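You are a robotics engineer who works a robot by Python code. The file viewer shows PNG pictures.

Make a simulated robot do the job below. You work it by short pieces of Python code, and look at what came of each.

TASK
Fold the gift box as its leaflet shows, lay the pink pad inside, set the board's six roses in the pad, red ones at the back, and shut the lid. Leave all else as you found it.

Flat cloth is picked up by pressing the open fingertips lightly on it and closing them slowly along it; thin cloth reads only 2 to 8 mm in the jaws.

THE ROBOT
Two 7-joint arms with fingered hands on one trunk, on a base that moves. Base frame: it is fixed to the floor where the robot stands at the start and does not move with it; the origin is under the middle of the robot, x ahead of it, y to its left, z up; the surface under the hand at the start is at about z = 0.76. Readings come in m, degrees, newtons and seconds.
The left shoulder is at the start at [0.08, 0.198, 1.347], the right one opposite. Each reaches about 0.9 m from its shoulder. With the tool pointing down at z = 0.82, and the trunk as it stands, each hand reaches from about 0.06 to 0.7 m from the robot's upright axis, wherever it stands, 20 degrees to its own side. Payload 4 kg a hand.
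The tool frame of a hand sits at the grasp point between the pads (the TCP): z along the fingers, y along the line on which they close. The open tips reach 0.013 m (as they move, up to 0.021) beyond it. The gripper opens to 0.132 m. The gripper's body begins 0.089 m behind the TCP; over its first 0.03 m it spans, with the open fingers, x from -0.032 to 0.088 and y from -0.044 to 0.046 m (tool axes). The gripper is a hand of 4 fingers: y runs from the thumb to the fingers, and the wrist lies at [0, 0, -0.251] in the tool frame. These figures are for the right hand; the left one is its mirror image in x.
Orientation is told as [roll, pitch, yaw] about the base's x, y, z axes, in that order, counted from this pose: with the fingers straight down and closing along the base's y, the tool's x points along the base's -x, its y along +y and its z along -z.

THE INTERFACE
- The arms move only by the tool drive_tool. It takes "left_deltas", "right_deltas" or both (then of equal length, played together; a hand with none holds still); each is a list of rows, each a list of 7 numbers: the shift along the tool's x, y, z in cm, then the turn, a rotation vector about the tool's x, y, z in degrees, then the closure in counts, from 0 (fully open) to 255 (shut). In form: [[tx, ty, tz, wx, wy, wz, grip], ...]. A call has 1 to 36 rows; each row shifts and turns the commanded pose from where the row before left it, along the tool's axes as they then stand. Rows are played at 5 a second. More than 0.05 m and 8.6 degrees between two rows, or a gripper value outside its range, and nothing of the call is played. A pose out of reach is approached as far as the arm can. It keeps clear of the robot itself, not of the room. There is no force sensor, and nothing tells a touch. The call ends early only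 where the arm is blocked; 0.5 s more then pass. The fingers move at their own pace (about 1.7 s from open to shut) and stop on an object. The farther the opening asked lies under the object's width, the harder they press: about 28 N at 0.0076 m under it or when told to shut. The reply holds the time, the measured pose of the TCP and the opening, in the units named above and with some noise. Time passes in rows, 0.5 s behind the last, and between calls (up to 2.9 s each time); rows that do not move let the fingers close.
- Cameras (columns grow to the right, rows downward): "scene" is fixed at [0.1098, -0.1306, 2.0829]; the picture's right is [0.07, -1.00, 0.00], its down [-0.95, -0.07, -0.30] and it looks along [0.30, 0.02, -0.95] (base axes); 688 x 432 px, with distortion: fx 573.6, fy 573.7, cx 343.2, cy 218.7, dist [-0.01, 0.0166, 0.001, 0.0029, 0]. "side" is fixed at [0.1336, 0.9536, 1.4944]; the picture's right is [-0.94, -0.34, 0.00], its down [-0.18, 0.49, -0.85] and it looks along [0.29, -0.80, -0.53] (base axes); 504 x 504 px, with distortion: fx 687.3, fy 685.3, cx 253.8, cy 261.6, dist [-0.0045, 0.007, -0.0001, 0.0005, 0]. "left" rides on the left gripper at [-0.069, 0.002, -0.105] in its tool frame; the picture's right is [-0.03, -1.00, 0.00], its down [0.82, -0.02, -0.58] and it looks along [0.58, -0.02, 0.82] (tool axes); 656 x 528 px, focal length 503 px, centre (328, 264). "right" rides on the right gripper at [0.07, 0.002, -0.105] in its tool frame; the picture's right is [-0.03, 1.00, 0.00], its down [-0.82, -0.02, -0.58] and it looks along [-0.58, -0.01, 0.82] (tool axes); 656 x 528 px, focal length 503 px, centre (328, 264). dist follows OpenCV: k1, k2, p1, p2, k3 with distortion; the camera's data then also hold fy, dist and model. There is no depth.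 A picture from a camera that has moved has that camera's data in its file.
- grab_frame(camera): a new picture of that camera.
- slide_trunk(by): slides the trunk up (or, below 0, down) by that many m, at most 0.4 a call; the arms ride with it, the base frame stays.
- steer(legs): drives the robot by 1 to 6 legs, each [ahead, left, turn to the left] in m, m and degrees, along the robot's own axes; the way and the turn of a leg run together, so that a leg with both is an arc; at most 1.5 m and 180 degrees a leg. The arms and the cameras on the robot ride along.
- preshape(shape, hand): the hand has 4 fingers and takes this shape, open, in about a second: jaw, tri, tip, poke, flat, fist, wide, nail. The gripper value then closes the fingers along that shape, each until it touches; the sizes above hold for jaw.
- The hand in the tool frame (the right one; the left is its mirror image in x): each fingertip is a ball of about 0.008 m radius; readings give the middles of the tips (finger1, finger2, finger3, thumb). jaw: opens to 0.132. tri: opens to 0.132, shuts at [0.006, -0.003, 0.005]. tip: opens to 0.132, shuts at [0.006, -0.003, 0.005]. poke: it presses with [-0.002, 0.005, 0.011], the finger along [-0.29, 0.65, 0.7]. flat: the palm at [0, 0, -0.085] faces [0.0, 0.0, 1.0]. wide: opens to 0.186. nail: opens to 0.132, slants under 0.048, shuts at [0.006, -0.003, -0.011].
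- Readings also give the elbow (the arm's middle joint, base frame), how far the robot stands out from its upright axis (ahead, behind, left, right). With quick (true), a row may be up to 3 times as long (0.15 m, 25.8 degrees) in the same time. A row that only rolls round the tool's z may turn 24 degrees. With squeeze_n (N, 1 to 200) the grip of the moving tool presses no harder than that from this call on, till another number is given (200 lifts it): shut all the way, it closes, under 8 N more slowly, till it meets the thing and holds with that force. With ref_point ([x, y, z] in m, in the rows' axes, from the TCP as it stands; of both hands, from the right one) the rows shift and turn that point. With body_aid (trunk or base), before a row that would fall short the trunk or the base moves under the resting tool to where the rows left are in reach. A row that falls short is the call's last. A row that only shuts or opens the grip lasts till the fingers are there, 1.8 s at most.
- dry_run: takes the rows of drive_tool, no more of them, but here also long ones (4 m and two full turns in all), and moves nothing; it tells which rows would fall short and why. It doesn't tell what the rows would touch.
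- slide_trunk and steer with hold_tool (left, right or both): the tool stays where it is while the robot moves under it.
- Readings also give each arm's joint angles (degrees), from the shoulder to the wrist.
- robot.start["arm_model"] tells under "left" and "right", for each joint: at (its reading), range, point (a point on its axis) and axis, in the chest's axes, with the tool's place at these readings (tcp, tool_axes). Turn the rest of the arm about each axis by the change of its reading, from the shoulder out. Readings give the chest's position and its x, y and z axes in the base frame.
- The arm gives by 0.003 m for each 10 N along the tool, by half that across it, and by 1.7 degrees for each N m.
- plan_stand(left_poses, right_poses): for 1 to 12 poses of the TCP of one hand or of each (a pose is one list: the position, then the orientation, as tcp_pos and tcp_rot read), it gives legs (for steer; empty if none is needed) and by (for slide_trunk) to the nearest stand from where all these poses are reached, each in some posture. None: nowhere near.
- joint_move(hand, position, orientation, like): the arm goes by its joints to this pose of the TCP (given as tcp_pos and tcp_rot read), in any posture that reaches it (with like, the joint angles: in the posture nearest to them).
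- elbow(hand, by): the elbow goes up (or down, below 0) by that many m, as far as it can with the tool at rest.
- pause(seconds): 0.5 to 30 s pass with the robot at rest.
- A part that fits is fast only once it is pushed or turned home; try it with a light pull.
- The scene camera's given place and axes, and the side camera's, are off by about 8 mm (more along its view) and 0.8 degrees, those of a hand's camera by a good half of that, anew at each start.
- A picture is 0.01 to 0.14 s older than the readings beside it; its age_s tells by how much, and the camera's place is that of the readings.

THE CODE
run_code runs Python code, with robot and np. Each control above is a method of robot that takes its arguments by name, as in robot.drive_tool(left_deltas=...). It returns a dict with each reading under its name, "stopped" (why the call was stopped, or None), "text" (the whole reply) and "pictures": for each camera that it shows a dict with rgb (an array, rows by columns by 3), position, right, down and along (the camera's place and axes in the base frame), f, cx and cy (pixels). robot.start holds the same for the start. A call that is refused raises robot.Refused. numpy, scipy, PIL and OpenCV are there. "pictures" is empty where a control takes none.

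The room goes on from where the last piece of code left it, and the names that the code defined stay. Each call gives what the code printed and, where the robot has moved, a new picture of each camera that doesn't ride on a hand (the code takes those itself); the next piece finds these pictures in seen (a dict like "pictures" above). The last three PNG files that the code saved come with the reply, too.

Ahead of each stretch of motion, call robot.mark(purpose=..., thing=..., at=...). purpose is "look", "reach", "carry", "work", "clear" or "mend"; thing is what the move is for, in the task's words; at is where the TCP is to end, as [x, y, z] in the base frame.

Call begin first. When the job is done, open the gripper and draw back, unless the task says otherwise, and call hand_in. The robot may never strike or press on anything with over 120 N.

Request:
begin()

```text
The code runs in /workdir/runs/start0.
time: 0.0
left_tcp_pos: [0.5999, -0.0347, 0.9763]
left_tcp_rot: [0.1, 0.2, 0.0]
left_opening: 0.132
left_shape: jaw
left_fingertips: [[-0.0183, 0.0744, 0.0045], [0.0178, 0.0736, 0.0058], [0.0172, -0.0742, 0.0051], [-0.0172, -0.0747, 0.0046]]
left_joint angles: [-24.1, 43.9, 7.7, 60.1, 121.6, 145.7, -124.2]
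left_elbow: [0.3281, 0.0878, 1.1492]
right_tcp_pos: [0.2734, -0.3686, 0.9075]
right_tcp_rot: [0.0, 0.0, -0.1]
right_opening: 0.1324
right_shape: jaw
right_fingertips: [[0.0183, 0.0737, 0.0051], [-0.019, 0.0739, 0.0048], [-0.0172, -0.0737, 0.0044], [0.0186, -0.0734, 0.0047]]
right_joint angles: [41.7, -37.2, 48.6, 104.9, 111.6, 157.7, -20.1]
right_elbow: [0.055, -0.1768, 1.055]
trunk travel left (down, up): [-0.757, 0.083]
robot x, y, heading: [-0.0001, -0.0014, 0.2]
stands out: [0.695, 0.275, 0.286, 0.452]
chest position: [0.0017, -0.0002, 1.3461]
chest axes: [[1.0, 0.0, -0.002], [0.0, 1.0, 0.001], [0.002, -0.001, 1.0]]
at 0 s; pictures: scene, side
```

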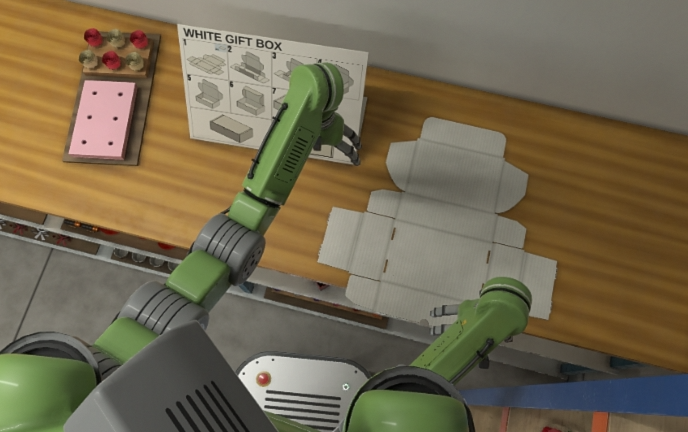

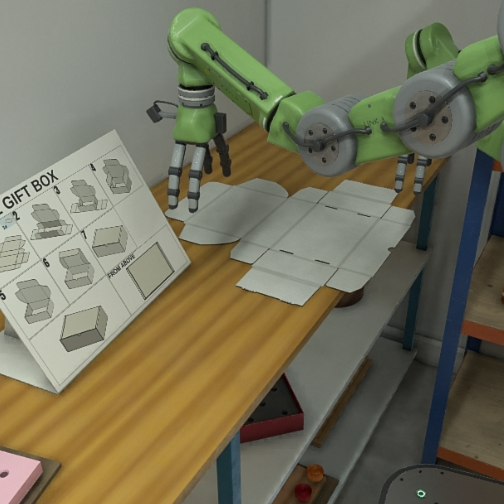

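```python
from PIL import Image
import cv2, json
print(robot.start.keys())
print({k:(v if k!='pictures' else list(v.keys())) for k,v in robot.start.items() if k not in('text',)})
def save(p,name,scale=1,crop=None):
    im=p['rgb'] if isinstance(p,dict) else p
    if crop: im=im[crop[1]:crop[3],crop[0]:crop[2]]
    im=Image.fromarray(np.asarray(im).astype(np.uint8))
    if scale!=1: im=im.resize((int(im.width*scale),int(im.height*scale)),Image.LANCZOS)
    im.save(name)
L0=robot.grab_frame(camera='left'); R0=robot.grab_frame(camera='right')
print(L0['text']); print(L0['pictures']['left'].keys())
save(L0['pictures']['left'],'l.png',1.5); save(R0['pictures']['right'],'r.png',1.5)
S0=robot.start['pictures']
save(S0['side'],'s.png',4,(0,120,220,400))
```

```text
dict_keys(['stopped', 'text', 'time', 'left_tcp_pos', 'left_tcp_rot', 'left_opening', 'left_shape', 'left_fingertips', 'left_joint angles', 'left_elbow', 'right_tcp_pos', 'right_tcp_rot', 'right_opening', 'right_shape', 'right_fingertips', 'right_joint angles', 'right_elbow', 'trunk travel left (down, up)', 'robot x, y, heading', 'stands out', 'chest position', 'chest axes', 'pictures', 'arm_model'])
{'stopped': None, 'time': 0.0, 'left_tcp_pos': [0.5999, -0.0347, 0.9763], 'left_tcp_rot': [0.1, 0.2, 0.0], 'left_opening': 0.132, 'left_shape': 'jaw', 'left_fingertips': [[-0.0183, 0.0744, 0.0045], [0.0178, 0.0736, 0.0058], [0.0172, -0.0742, 0.0051], [-0.0172, -0.0747, 0.0046]], 'left_joint angles': [-24.1, 43.9, 7.7, 60.1, 121.6, 145.7, -124.2], 'left_elbow': [0.3281, 0.0878, 1.1492], 'right_tcp_pos': [0.2734, -0.3686, 0.9075], 'right_tcp_rot': [0.0, 0.0, -0.1], 'right_opening': 0.1324, 'right_shape': 'jaw', 'right_fingertips': [[0.0183, 0.0737, 0.0051], [-0.019, 0.0739, 0.0048], [-0.0172, -0.0737, 0.0044], [0.0186, -0.0734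, 0.0047]], 'right_joint angles': [41.7, -37.2, 48.6, 104.9, 111.6, 157.7, -20.1], 'right_elbow': [0.055, -0.1768, 1.055], 'trunk travel left (down, up)': [-0.757, 0.083], 'robot x, y, heading': [-0.0001, -0.0014, 0.2], 'stands out': [0.695, 0.275, 0.286, 0.452], 'chest position': [0.0017, -0.0002, 1.3461], 'chest axes': [[1.0, 0.0, -0.002], [0.0, 1.0, 0.001], [0.002, -0.001, 1.0]], 'pictures': ['scene', 'right', 'left', 'side'], 'arm_model': {'left': {'at': [-24.13, 43.89, 7.71, 60.13, 121.65, 145.71, -124.21], 'range': [[-107.0, 107.0], [-66.0, 124.0], [-26.0, 95.0], [2.0, 147.0], [-164.0, 164.0], [-164.0, 164.0], [-172.0, 172.0]], 'point': [[0.0771, 0.1989, 0.1002], [0.0773, 0.1988, 0.0001], [0.1838, 0.1511, -0.1207], [0.3245, 0.0881, -0.1964], [0.4194, 0.0456, -0.1935], [0.5952, -0.0331, -0.1163], [0.5954, -0.0332, -0.1863]], 'axis': [[-0.002, 0.001, 1.0], [-0.4088, -0.9126, 0.0001], [-0.4088, -0.9126, 0.0001], [-0.4088, -0.9126, 0.0001], [-0.8471, 0.3794, -0.3722], [-0.4884, 0.7166, 0.498], [-0.003, 0.001, 1.0]], 'slides': [False, False, False, False, False, False, False], 'tcp': [0.5959, -0.0334, -0.3676], 'tool_axes': [[-1.0, 0.0001, -0.003], [0.0001, 1.0, -0.001], [0.003, -0.001, -1.0]]}, 'right': {'at': [41.67, -37.18, 48.63, 104.95, 111.6, 157.67, -20.09], 'range': [[-107.0, 107.0], [-66.0, 124.0], [-26.0, 95.0], [2.0, 147.0], [-164.0, 164.0], [-164.0, 164.0], [-172.0, 172.0]], 'point': [[0.0771, -0.1961, 0.1005], [0.0773, -0.1962, 0.0005], [0.0018, -0.1289, -0.1335], [0.0533, -0.1747, -0.2908], [0.1306, -0.2434, -0.2795], [0.2693, -0.3669, -0.1868], [0.2695, -0.367, -0.2568]], 'axis': [[0.002, -0.001, -1.0], [-0.6648, -0.747, -0.0006], [-0.6648, -0.747, -0.0006], [-0.6648, -0.747, -0.0006], [0.6682, -0.5951, 0.4465], [0.815, -0.2982, -0.4969], [0.0036, -0.0011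, -1.0]], 'slides': [False, False, False, False, False, False, False], 'tcp': [0.2702, -0.3672, -0.4382], 'tool_axes': [[-1.0, 0.0003, -0.0036], [0.0003, 1.0, -0.0011], [0.0036, -0.0011, -1.0]]}}}
taken
dict_keys(['position', 'right', 'down', 'along', 'f', 'cx', 'cy', 'age_s', 'rgb'])
at 0 s; pictures: l.png, r.png, s.png
```

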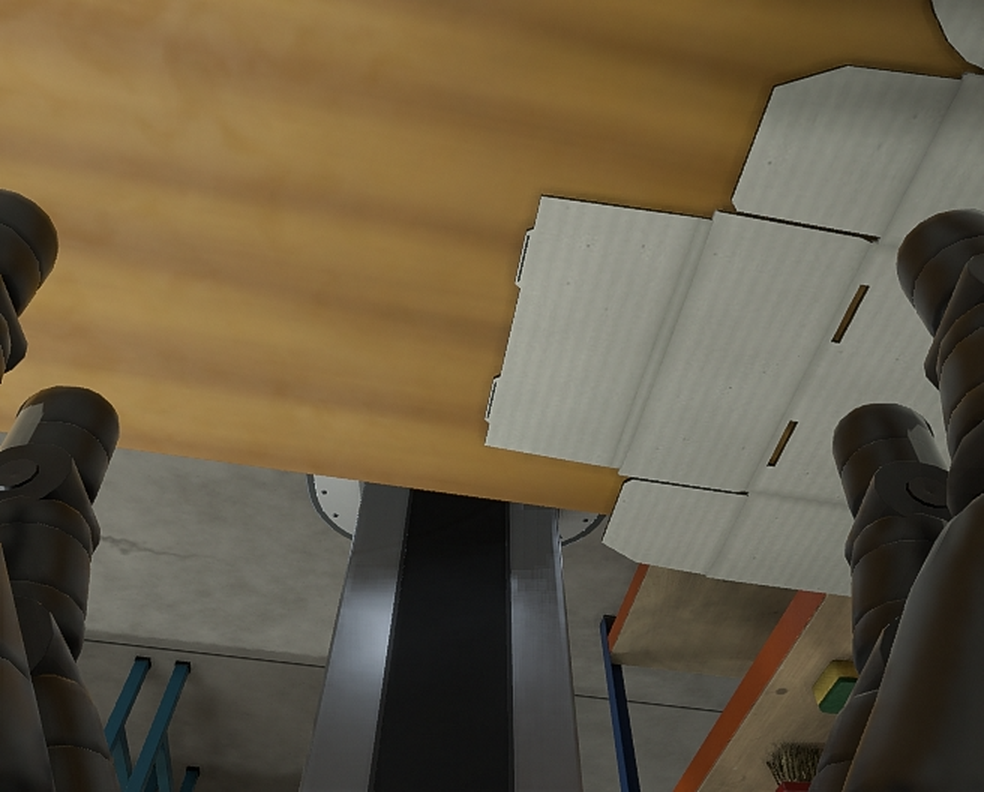

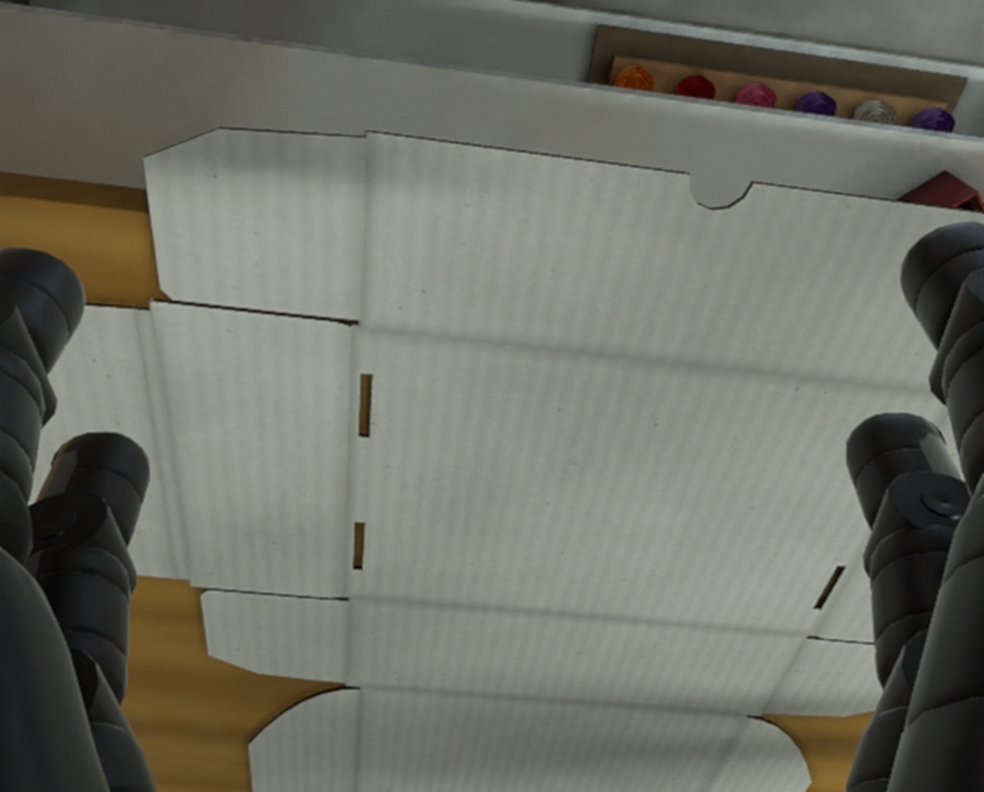

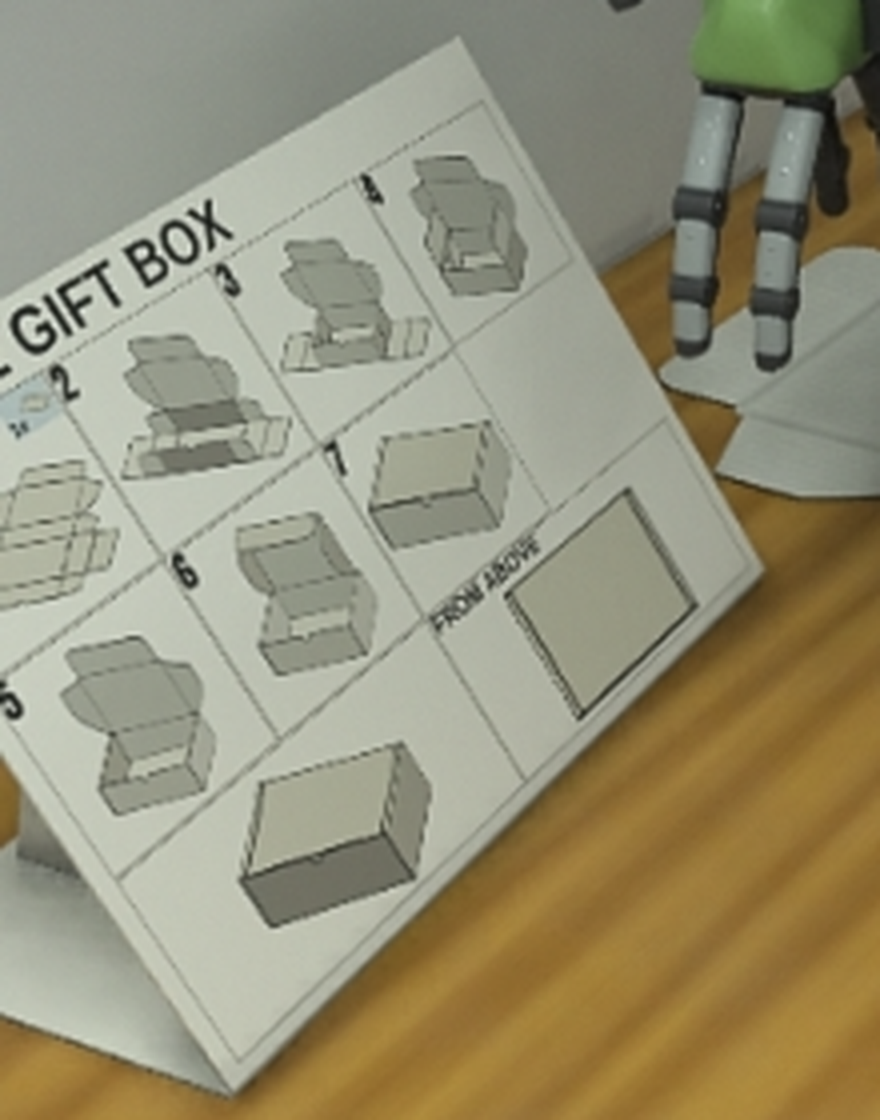

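```python
def avg(cam,n=8):
    ps=[robot.grab_frame(camera=cam)['pictures'][cam] for i in range(n)]
    p=dict(ps[0]); p['rgb']=np.mean([q['rgb'].astype(float) for q in ps],0).round().astype(np.uint8); return p
SC=avg('scene'); SD=avg('side')
print({k:v for k,v in SC.items() if k!='rgb'})
print({k:v for k,v in SD.items() if k!='rgb'})
save(SC,'a.png',5,(170,15,380,175))
save(SC,'b.png',4,(305,105,570,345))
save(SC,'c.png',6,(50,15,180,175))
```

```text
{'position': array([ 0.1098, -0.1306,  2.0829]), 'right': array([ 0.0735, -0.9973,  0.    ]), 'down': array([-0.9498, -0.07  , -0.3048]), 'along': array([ 0.304 ,  0.0224, -0.9524]), 'f': 573.6, 'cx': 343.2, 'cy': 218.7, 'fy': 573.7, 'dist': array([-0.01  ,  0.0166,  0.001 ,  0.0029,  0.    ]), 'model': 'radial', 'age_s': 0.132}
{'position': array([0.1336, 0.9536, 1.4944]), 'right': array([-0.9411, -0.3382,  0.    ]), 'down': array([-0.1776,  0.4942, -0.851 ]), 'along': array([ 0.2878, -0.8008, -0.5252]), 'f': 687.3, 'cx': 253.8, 'cy': 261.6, 'fy': 685.3, 'dist': array([-0.0045,  0.007 , -0.0001,  0.0005,  0.    ]), 'model': 'radial', 'age_s': 0.131}
at 0 s; pictures: a.png, b.png, c.png
```

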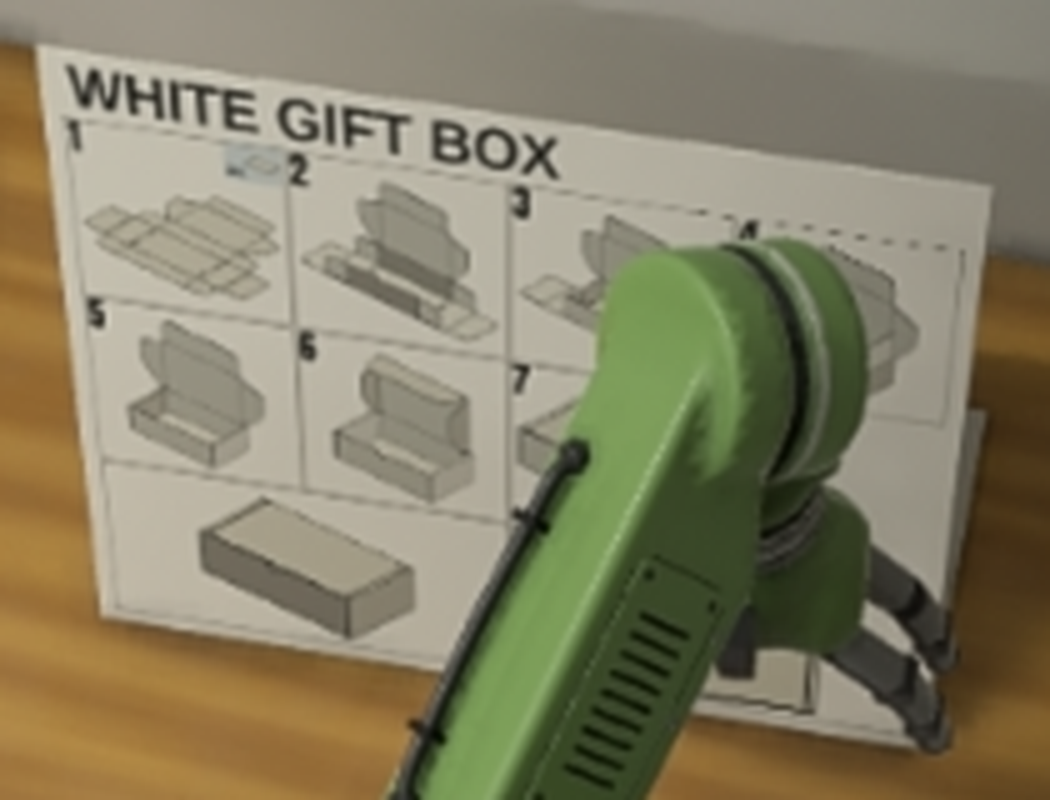

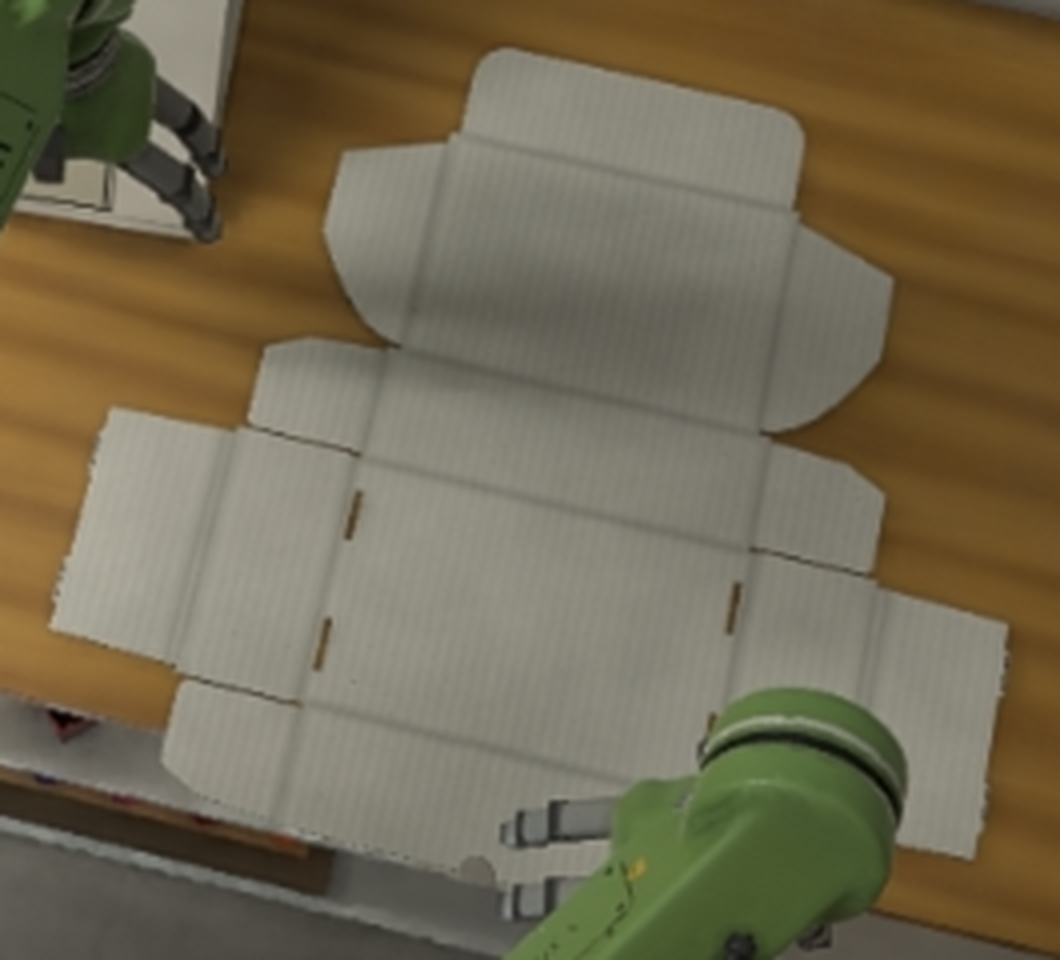

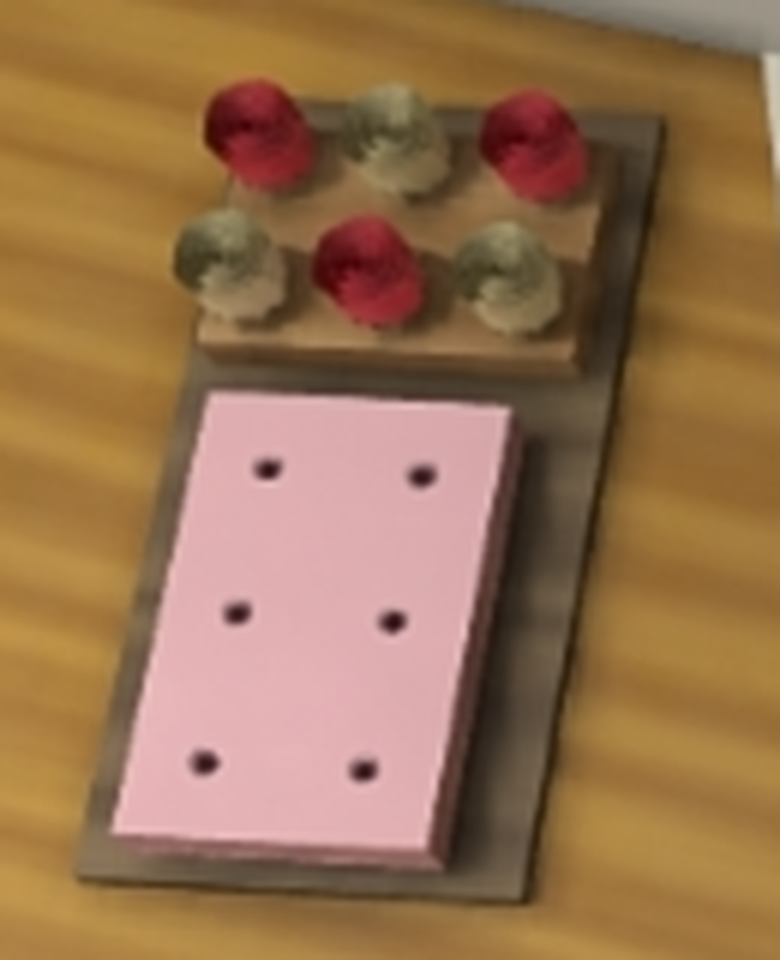

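```python
from scipy.spatial.transform import Rotation as Rot
from scipy.optimize import least_squares
def Kd(p):
    K=np.array([[p['f'],0,p['cx']],[0,p.get('fy',p['f']),p['cy']],[0,0,1.]]); d=np.array(p.get('dist',np.zeros(5)),float); return K,d
def Rc(p):
    R=np.array([p['right'],p['down'],p['along']],float); u,s,v=np.linalg.svd(R); return u@v
def proj(p,X):
    X=np.asarray(X,float); sh=X.shape[:-1]; Xc=(X.reshape(-1,3)-p['position'])@Rc(p).T
    K,d=Kd(p); x=Xc[:,0]/Xc[:,2]; y=Xc[:,1]/Xc[:,2]; r2=x*x+y*y
    k=1+d[0]*r2+d[1]*r2*r2+d[4]*r2**3
    xd=x*k+2*d[2]*x*y+d[3]*(r2+2*x*x); yd=y*k+d[2]*(r2+2*y*y)+2*d[3]*x*y
    uv=np.stack([K[0,0]*xd+K[0,2],K[1,1]*yd+K[1,2]],-1); uv[Xc[:,2]<=0.005]=-1e4
    return uv.reshape(sh+(2,))
def ray(p,uv):
    K,d=Kd(p); n=cv2.undistortPoints(np.array(uv,float).reshape(-1,1,2),K,d).reshape(-1,2)
    v=np.c_[n,np.ones(len(n))]@Rc(p); v/=np.linalg.norm(v,axis=1)[:,None]
    return v if np.ndim(uv)>1 else v[0]
def onz(p,uv,z):
    v=ray(p,uv); t=(z-p['position'][2])/v[...,2]; return p['position']+v*np.asarray(t)[...,None]
def tri(obs):
    A=np.zeros((3,3)); b=np.zeros(3)
    for p,uv in obs:
        v=ray(p,uv); M=np.eye(3)-np.outer(v,v); A+=M; b+=M@p['position']
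    X=np.linalg.solve(A,b); return X,[np.round(proj(p,X)-uv,1) for p,uv in obs]
def ortho(p,z,xr,yr,res=0.0007):
    xs=np.arange(xr[1],xr[0],-res); ys=np.arange(yr[1],yr[0],-res)
    X,Y=np.meshgrid(xs,ys,indexing='ij'); uv=proj(p,np.stack([X,Y,np.full_like(X,z)],-1)).astype(np.float32)
    return cv2.remap(p['rgb'],uv[...,0],uv[...,1],cv2.INTER_CUBIC)
LC=avg('left'); RC=avg('right')
print({k:v for k,v in LC.items() if k!='rgb'}); print({k:v for k,v in RC.items() if k!='rgb'})
save(SD,'a.png',4,(155,165,425,320))
save(LC,'b.png',2)
save(RC,'c.png',2)
```

```text
{'position': array([ 0.6679, -0.0325,  1.0816]), 'right': array([ 2.620e-02, -9.997e-01,  2.000e-04]), 'down': array([-0.8157, -0.0213,  0.5782]), 'along': array([-0.5779, -0.0152, -0.8159]), 'f': 503.4, 'cx': 328.0, 'cy': 264.0, 'age_s': 0.121}
{'position': array([ 0.2055, -0.369 ,  1.0111]), 'right': array([ 2.470e-02,  9.997e-01, -3.000e-04]), 'down': array([ 0.8165, -0.02  ,  0.5771]), 'along': array([ 0.5769, -0.0146, -0.8167]), 'f': 503.4, 'cx': 328.0, 'cy': 264.0, 'age_s': 0.108}
at 0 s; pictures: a.png, b.png, c.png
```

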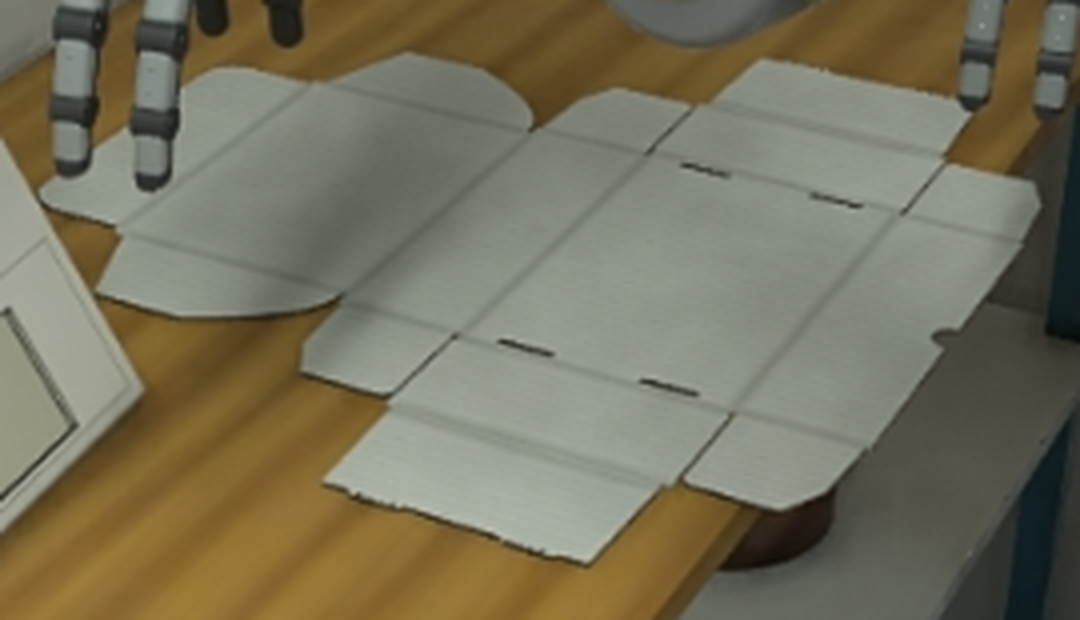

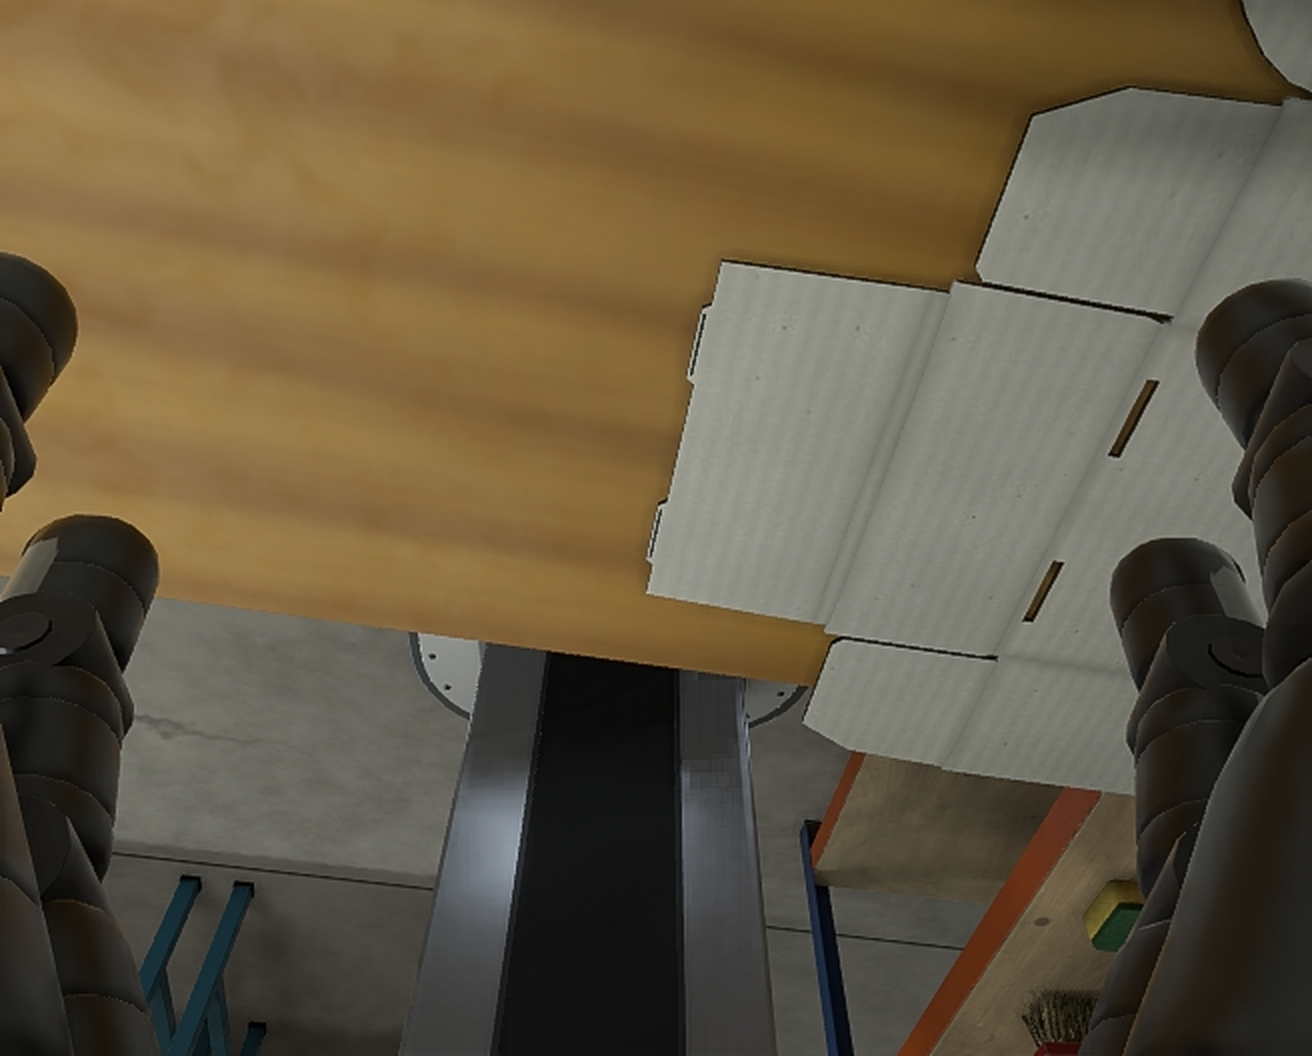

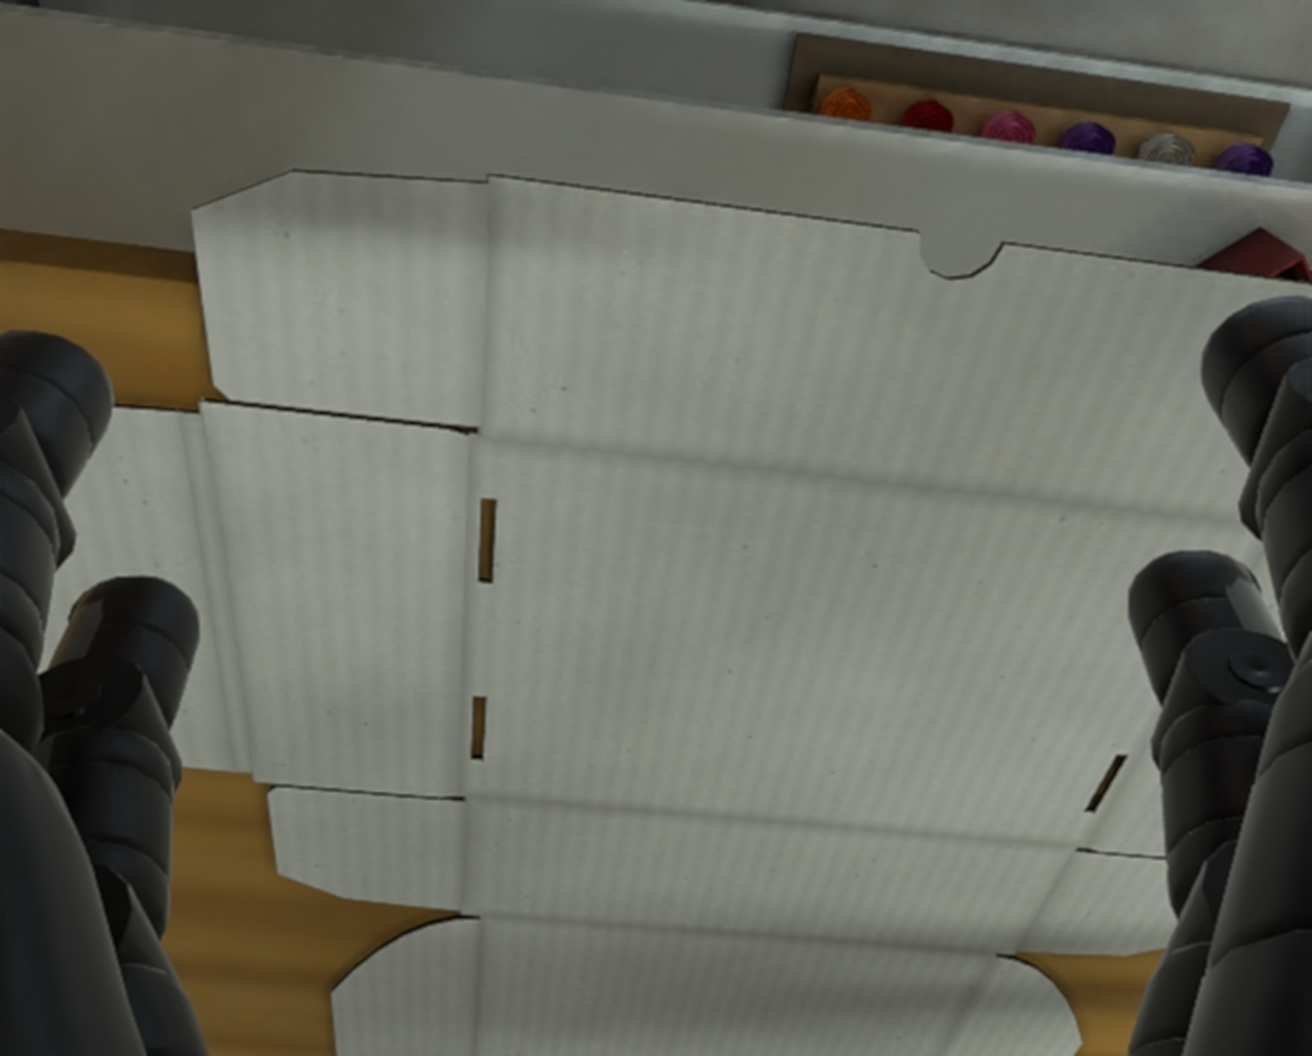

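```python
def px(u,v,s,o=(0,0)): return np.array([(u+0.5)/s-0.5+o[0],(v+0.5)/s-0.5+o[1]])
obsL={k:px(*v,2) for k,v in dict(SLb=(1133,418),SLf=(1043,591),CLb=(1171,320),CLf=(997,658),OLb=(722,262),OLf=(647,593),ELb1=(1032,116),ELb2=(1130,89),ELf1=(803,722)).items()}
obsR={k:px(*v,2) for k,v in dict(SRf=(487,540),SRb=(479,728),SLb=(1106,783),CRf=(478,431),CRb=(465,799),CLb=(1078,850),JR=(478,917),JL=(998,956),ERf1=(192,211),ERf2=(294,171),ERb1=(279,874)).items()}
obsC={k:px(*v,4,(305,105)) for k,v in dict(SLb=(353,514),SLf=(322,643),SRb=(733,608),CLb=(359,454),CLf=(300,704),CRb=(750,549),OLb=(112,408),OLf=(51,627),ORb=(1008,624),ORf=(973,858),JL=(402,346),JR=(762,433),ELb1=(265,346),ELb2=(308,338),ELf1=(162,761),ERb1=(885,495),DL1=(343,152),DR1=(893,278)).items()}
obsS={k:px(*v,4,(155,165)) for k,v in dict(SLb=(526,348),SLf=(669,387),SRb=(706,170),SRf=(836,201),CLb=(457,335),CLf=(732,414),CRb=(648,153),CRf=(902,213),OLb=(324,481),OLf=(589,563),ORb=(763,59),JL=(342,295),JR=(530,130),ELf1=(779,509),ELb1=(301,370),DL1=(97,291),DR1=(407,53)).items()}
def adj(p,d):
    q=dict(p); R=Rc(p); R2=Rot.from_rotvec(d[3:]).as_matrix()@R
    q['position']=p['position']+d[:3]@R; q['right'],q['down'],q['along']=R2; return q
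cams=[LC,RC,SC,SD]; obs=[obsL,obsR,obsC,obsS]
names=sorted(set(sum([list(o) for o in obs],[])))
X0=[]
for n in names:
    for c,o in zip(cams,obs):
        if n in o: X0.append(onz(c,o[n],0.76)[:2]); break
sig=[[.003]*3+[np.radians(.3)]*3]*2+[[.005,.005,.008]+[np.radians(.5)]*3]*2
def f(x):
    D=x[:24].reshape(4,6); z=x[24]; P=x[25:].reshape(-1,2); r=[(D/np.array(sig)).ravel()]
    for c,o,d in zip(cams,obs,D):
        q=adj(c,d)
        for n,uv in o.items(): r.append((proj(q,np.r_[P[names.index(n)],z])-uv)/0.5)
    return np.concatenate(r)
s=least_squares(f,np.r_[np.zeros(24),0.76,np.ravel(X0)])
D=s.x[:24].reshape(4,6); print(np.round(D[:,:3]*1000,1),np.round(np.degrees(D[:,3:]),2),s.x[24],np.std(s.fun[24:]))
cov=np.linalg.inv(s.jac.T@s.jac); print('sz',np.sqrt(np.diag(cov))[24:27])
P0=dict(zip(names,s.x[25:].reshape(-1,2)))
for n in names: print(n,np.round(P0[n],4))
zt=s.x[24]
cen=(P0['CLb']+P0['CLf']+P0['CRb']+P0['CRf'])/4
ey=(P0['CLb']+P0['CLf']-P0['CRb']-P0['CRf']); ey/=np.linalg.norm(ey); ex=np.array([ey[1],-ey[0]])
print(cen,np.degrees(np.arctan2(ex[1],ex[0])))
for n in names: print(n,np.round([(P0[n]-cen)@ex*1000,(P0[n]-cen)@ey*1000],1))
```

```text
[[ 2.  -0.4  0.2]
 [ 0.9 -1.4 -1.2]
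 [-1.2  0.2  4. ]
 [-4.3 -2.  -3.4]] [[-0.02  0.02  0.1 ]
 [-0.15 -0.24 -0.25]
 [ 0.3   0.46  1.01]
 [ 0.2   0.44 -0.03]] 0.7638497690582504 0.40631521101589924
sz [0.00272196 0.00224444 0.00241836]
CLb [ 0.5346 -0.2111]
CLf [ 0.3804 -0.1864]
CRb [ 0.4975 -0.445 ]
CRf [ 0.3426 -0.4204]
DL1 [ 0.7316 -0.1878]
DR1 [ 0.6782 -0.5291]
ELb1 [ 0.5979 -0.1485]
ELb2 [ 0.6062 -0.1754]
ELf1 [ 0.3393 -0.1088]
ERb1 [ 0.5393 -0.5242]
ERf1 [ 0.279  -0.4826]
ERf2 [ 0.2701 -0.4554]
JL [ 0.6062 -0.2305]
JR [ 0.5707 -0.4497]
OLb [ 0.5503 -0.0588]
OLf [ 0.4114 -0.0373]
ORb [ 0.4654 -0.5952]
ORf [ 0.3268 -0.573 ]
SLb [ 0.4967 -0.2095]
SLf [ 0.417  -0.1971]
SRb [ 0.4605 -0.4352]
SRf [ 0.3803 -0.4225]
[ 0.43877271 -0.31575594] -9.102386374825787
CLb [ 78.1 118.5]
CLf [-78.1 118.5]
CRb [  78.4 -118.3]
CRf [ -78.4 -118.6]
DL1 [268.9 172.7]
DR1 [ 270.2 -172.8]
ELb1 [130.7 190.3]
ELb2 [143.1 165. ]
ELf1 [-130.9  188.6]
ERb1 [ 132.2 -189.9]
ERf1 [-131.4 -190. ]
ERf2 [-144.4 -164.5]
JL [151.8 110.7]
JR [ 151.5 -111.4]
OLb [ 69.4 271.4]
OLf [-71.1 270.6]
ORb [  70.5 -271.7]
ORf [ -69.9 -271.7]
SLb [ 40.4 114.1]
SLf [-40.2 113.7]
SRb [  40.3 -114.5]
SRf [ -40.9 -114.7]
at 0 s; pictures: none, as the robot has not moved
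```

```python
LCa,RCa,SCa,SDa=[adj(c,d) for c,d in zip(cams,D)]
DCAM=dict(left=D[0],right=D[1],scene=D[2],side=D[3])
def Rz(a): return Rot.from_euler('z',a,degrees=True).as_matrix()
def Rx(a): return Rot.from_euler('x',a,degrees=True).as_matrix()
def Ry(a): return Rot.from_euler('y',a,degrees=True).as_matrix()
B0=(np.r_[cen,zt],Rz(-9.1))
def orthoB(p,B,z,xr,yr,res=0.0007,grid=0.05):
    xs=np.arange(xr[1],xr[0],-res); ys=np.arange(yr[1],yr[0],-res)
    X,Y=np.meshgrid(xs,ys,indexing='ij'); W=np.stack([X,Y,np.full_like(X,z)],-1)@B[1].T+B[0]
    uv=proj(p,W).astype(np.float32)
    im=cv2.remap(p['rgb'],uv[...,0],uv[...,1],cv2.INTER_CUBIC)
    if grid:
        for x in np.arange(np.ceil(xr[0]/grid)*grid,xr[1],grid):
            r=int(round((xr[1]-x)/res)); cv2.putText(im,'%d'%round(x*1000),(2,r),0,0.4,(0,0,255),1)
            for y in np.arange(np.ceil(yr[0]/grid)*grid,yr[1],grid):
                c=int(round((yr[1]-y)/res)); cv2.drawMarker(im,(c,r),(0,0,255),cv2.MARKER_CROSS,7,1)
        for y in np.arange(np.ceil(yr[0]/grid)*grid,yr[1],grid):
            c=int(round((yr[1]-y)/res)); cv2.putText(im,'%d'%round(y*1000),(c-10,12),0,0.4,(0,0,255),1)
    return im
save(orthoB(SCa,B0,0,(-0.22,0.5),(-0.5,0.95),0.001),'a.png')
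save(orthoB(SCa,B0,0,(-0.2,0.4),(-0.3,0.3),0.0005),'b.png')
save(orthoB(RCa,B0,0,(-0.2,0.3),(-0.3,0.25),0.0004),'c.png')
```

```text
at 0 s; pictures: a.png, b.png, c.png
```

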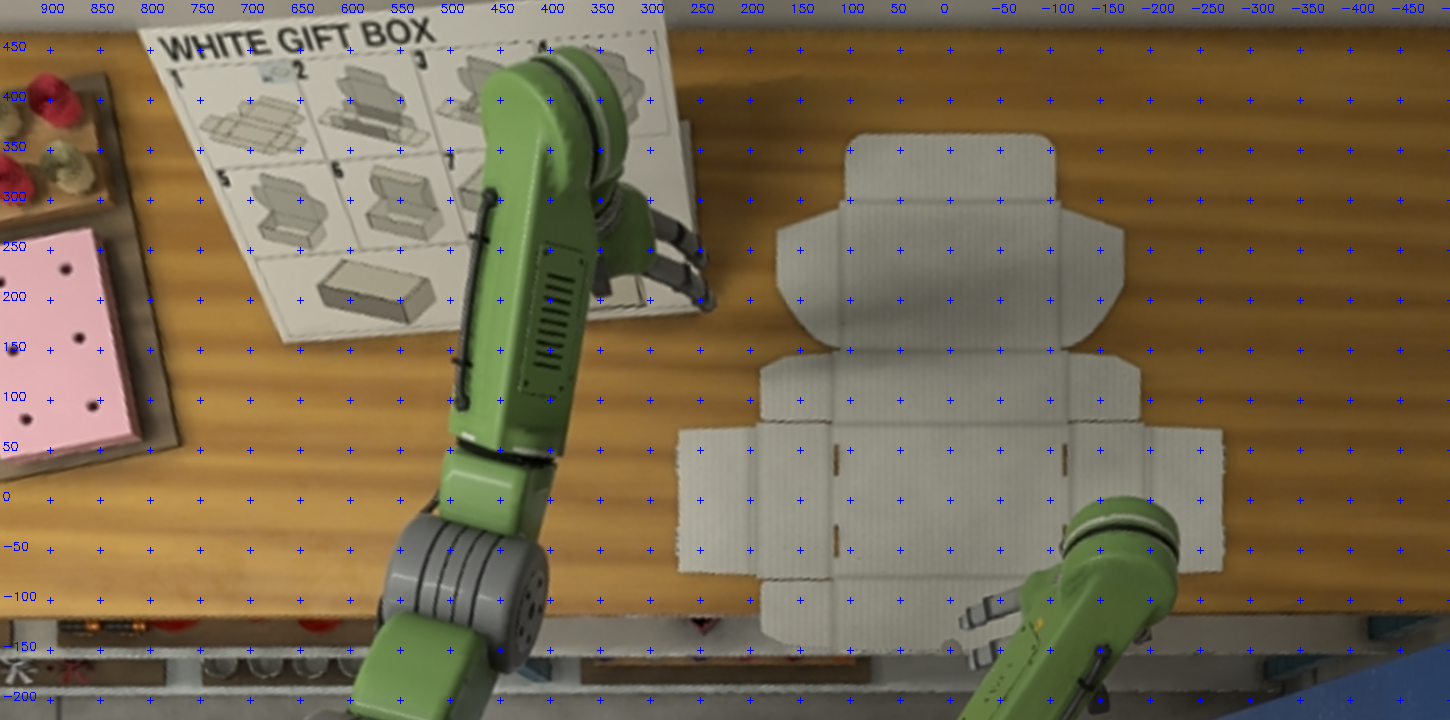

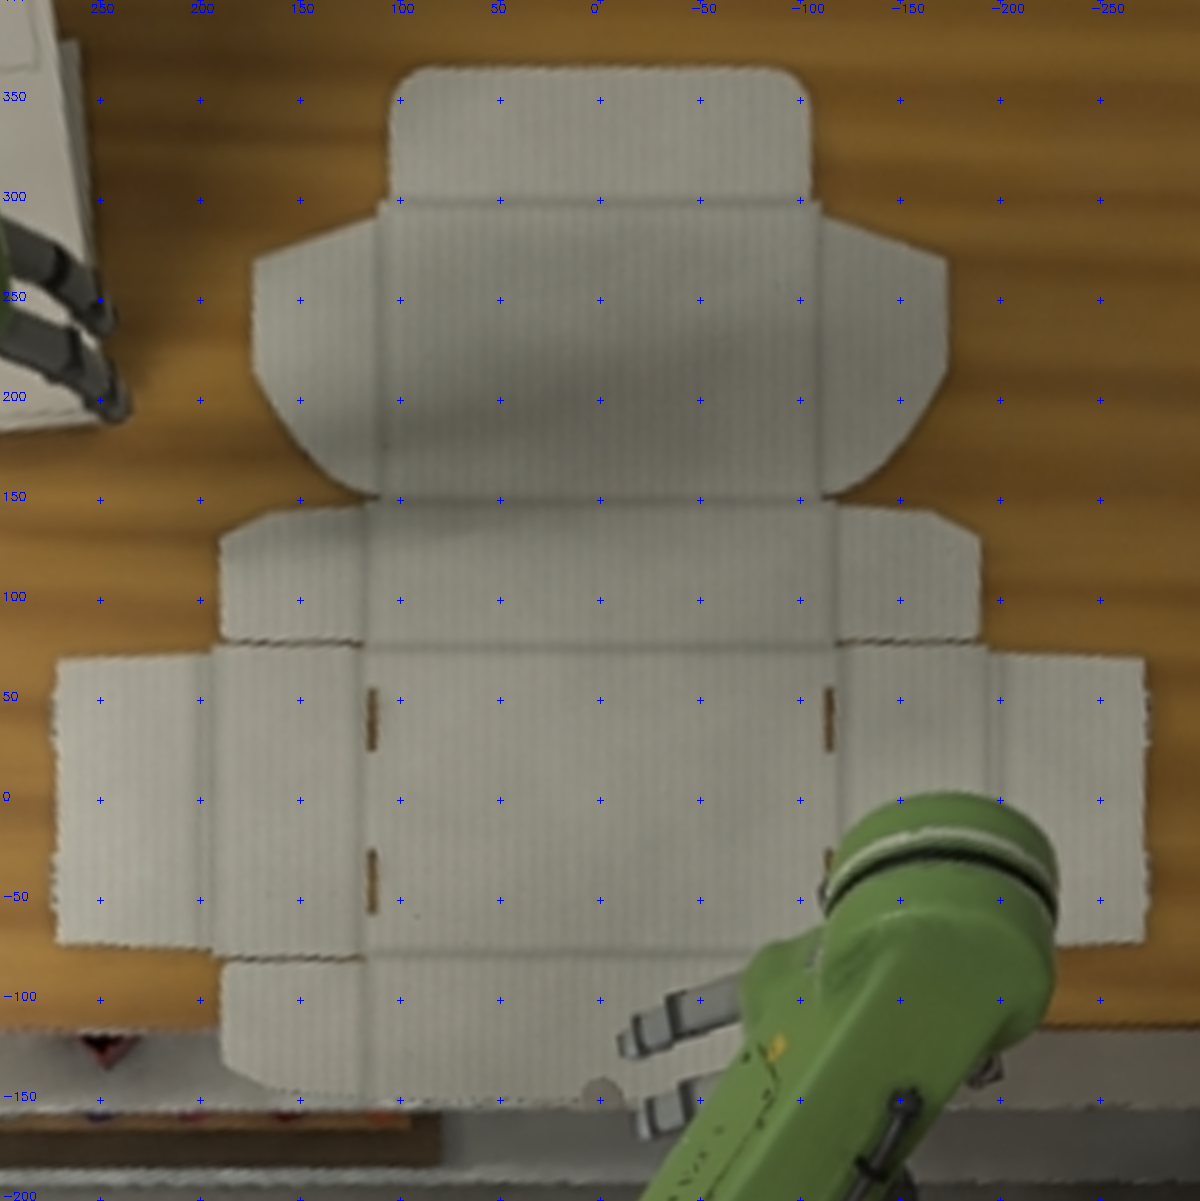

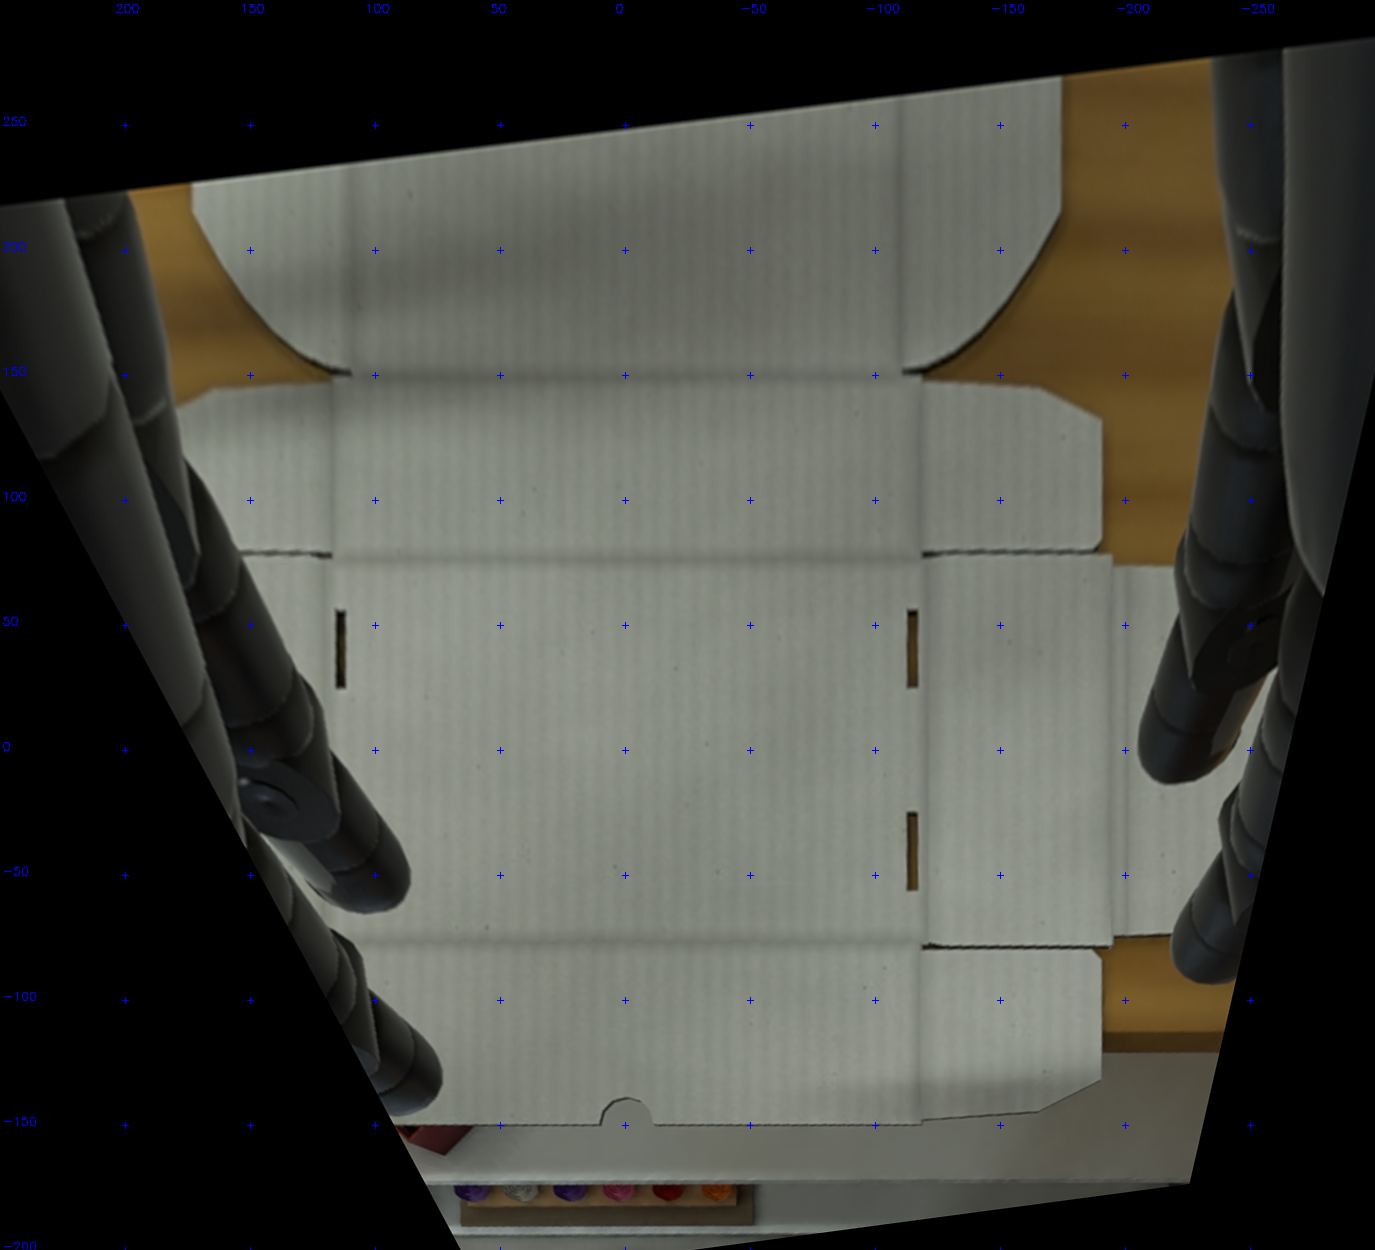

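```python
def toB(X,B=None):
    B=B or B0; return (np.asarray(X)-B[0])@B[1]
def fromB(X,B=None):
    B=B or B0; return np.asarray(X)@B[1].T+B[0]
# leaflet corners
TR,e=tri([(SCa,px(993,186,5,(170,15))),(SDa,px(458,37,4,(0,120)))]);print(toB(TR),e)
BL,e=tri([(SCa,px(103,615,5,(170,15))),(SDa,px(233,1095,4,(0,120)))]);print(toB(BL),e)
BR=onz(SDa,px(764,570,4,(0,120)),BL[2]);print(toB(BR))
TL=BL+TR-BR;print(toB(TL),proj(SCa,TL),px(37,45,5,(170,15)))
W,H=1500,1050
u,v=np.meshgrid(np.linspace(0,1,W),np.linspace(0,1,H))
X=TL+u[...,None]*(TR-TL)+v[...,None]*(BL-TL)
uv=proj(SDa,X).astype(np.float32); save(cv2.remap(SD['rgb'],uv[...,0],uv[...,1],cv2.INTER_CUBIC),'a.png')
save(SD,'b.png',6,(135,60,260,230))
save(SD,'c.png',2)
for uv in [(470,395),(470,400)]: print(toB(onz(SCa,uv,0)))
print(toB(onz(SDa,(430,462),0)),onz(SDa,(430,462),0))
```

```text
[0.33870718 0.2581417  0.26207171] [array([0. , 0.1]), array([-0.1, -0.1])]
[1.57118525e-01 6.65223278e-01 5.61731444e-04] [array([0.1, 0.3]), array([-0.5, -0.2])]
[0.19032372 0.24439286 0.00056173]
[0.30550198 0.67897212 0.26207171] [175.88261618  23.62988471] [177.   23.6]
[-0.23185081 -0.28396467 -0.76384977]
[-0.24810324 -0.28699108 -0.76384977]
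[-0.27104381 -0.19672859 -0.76384977] [ 0.1400261 -0.4671407  0.       ]
at 0 s; pictures: a.png, b.png, c.png
```

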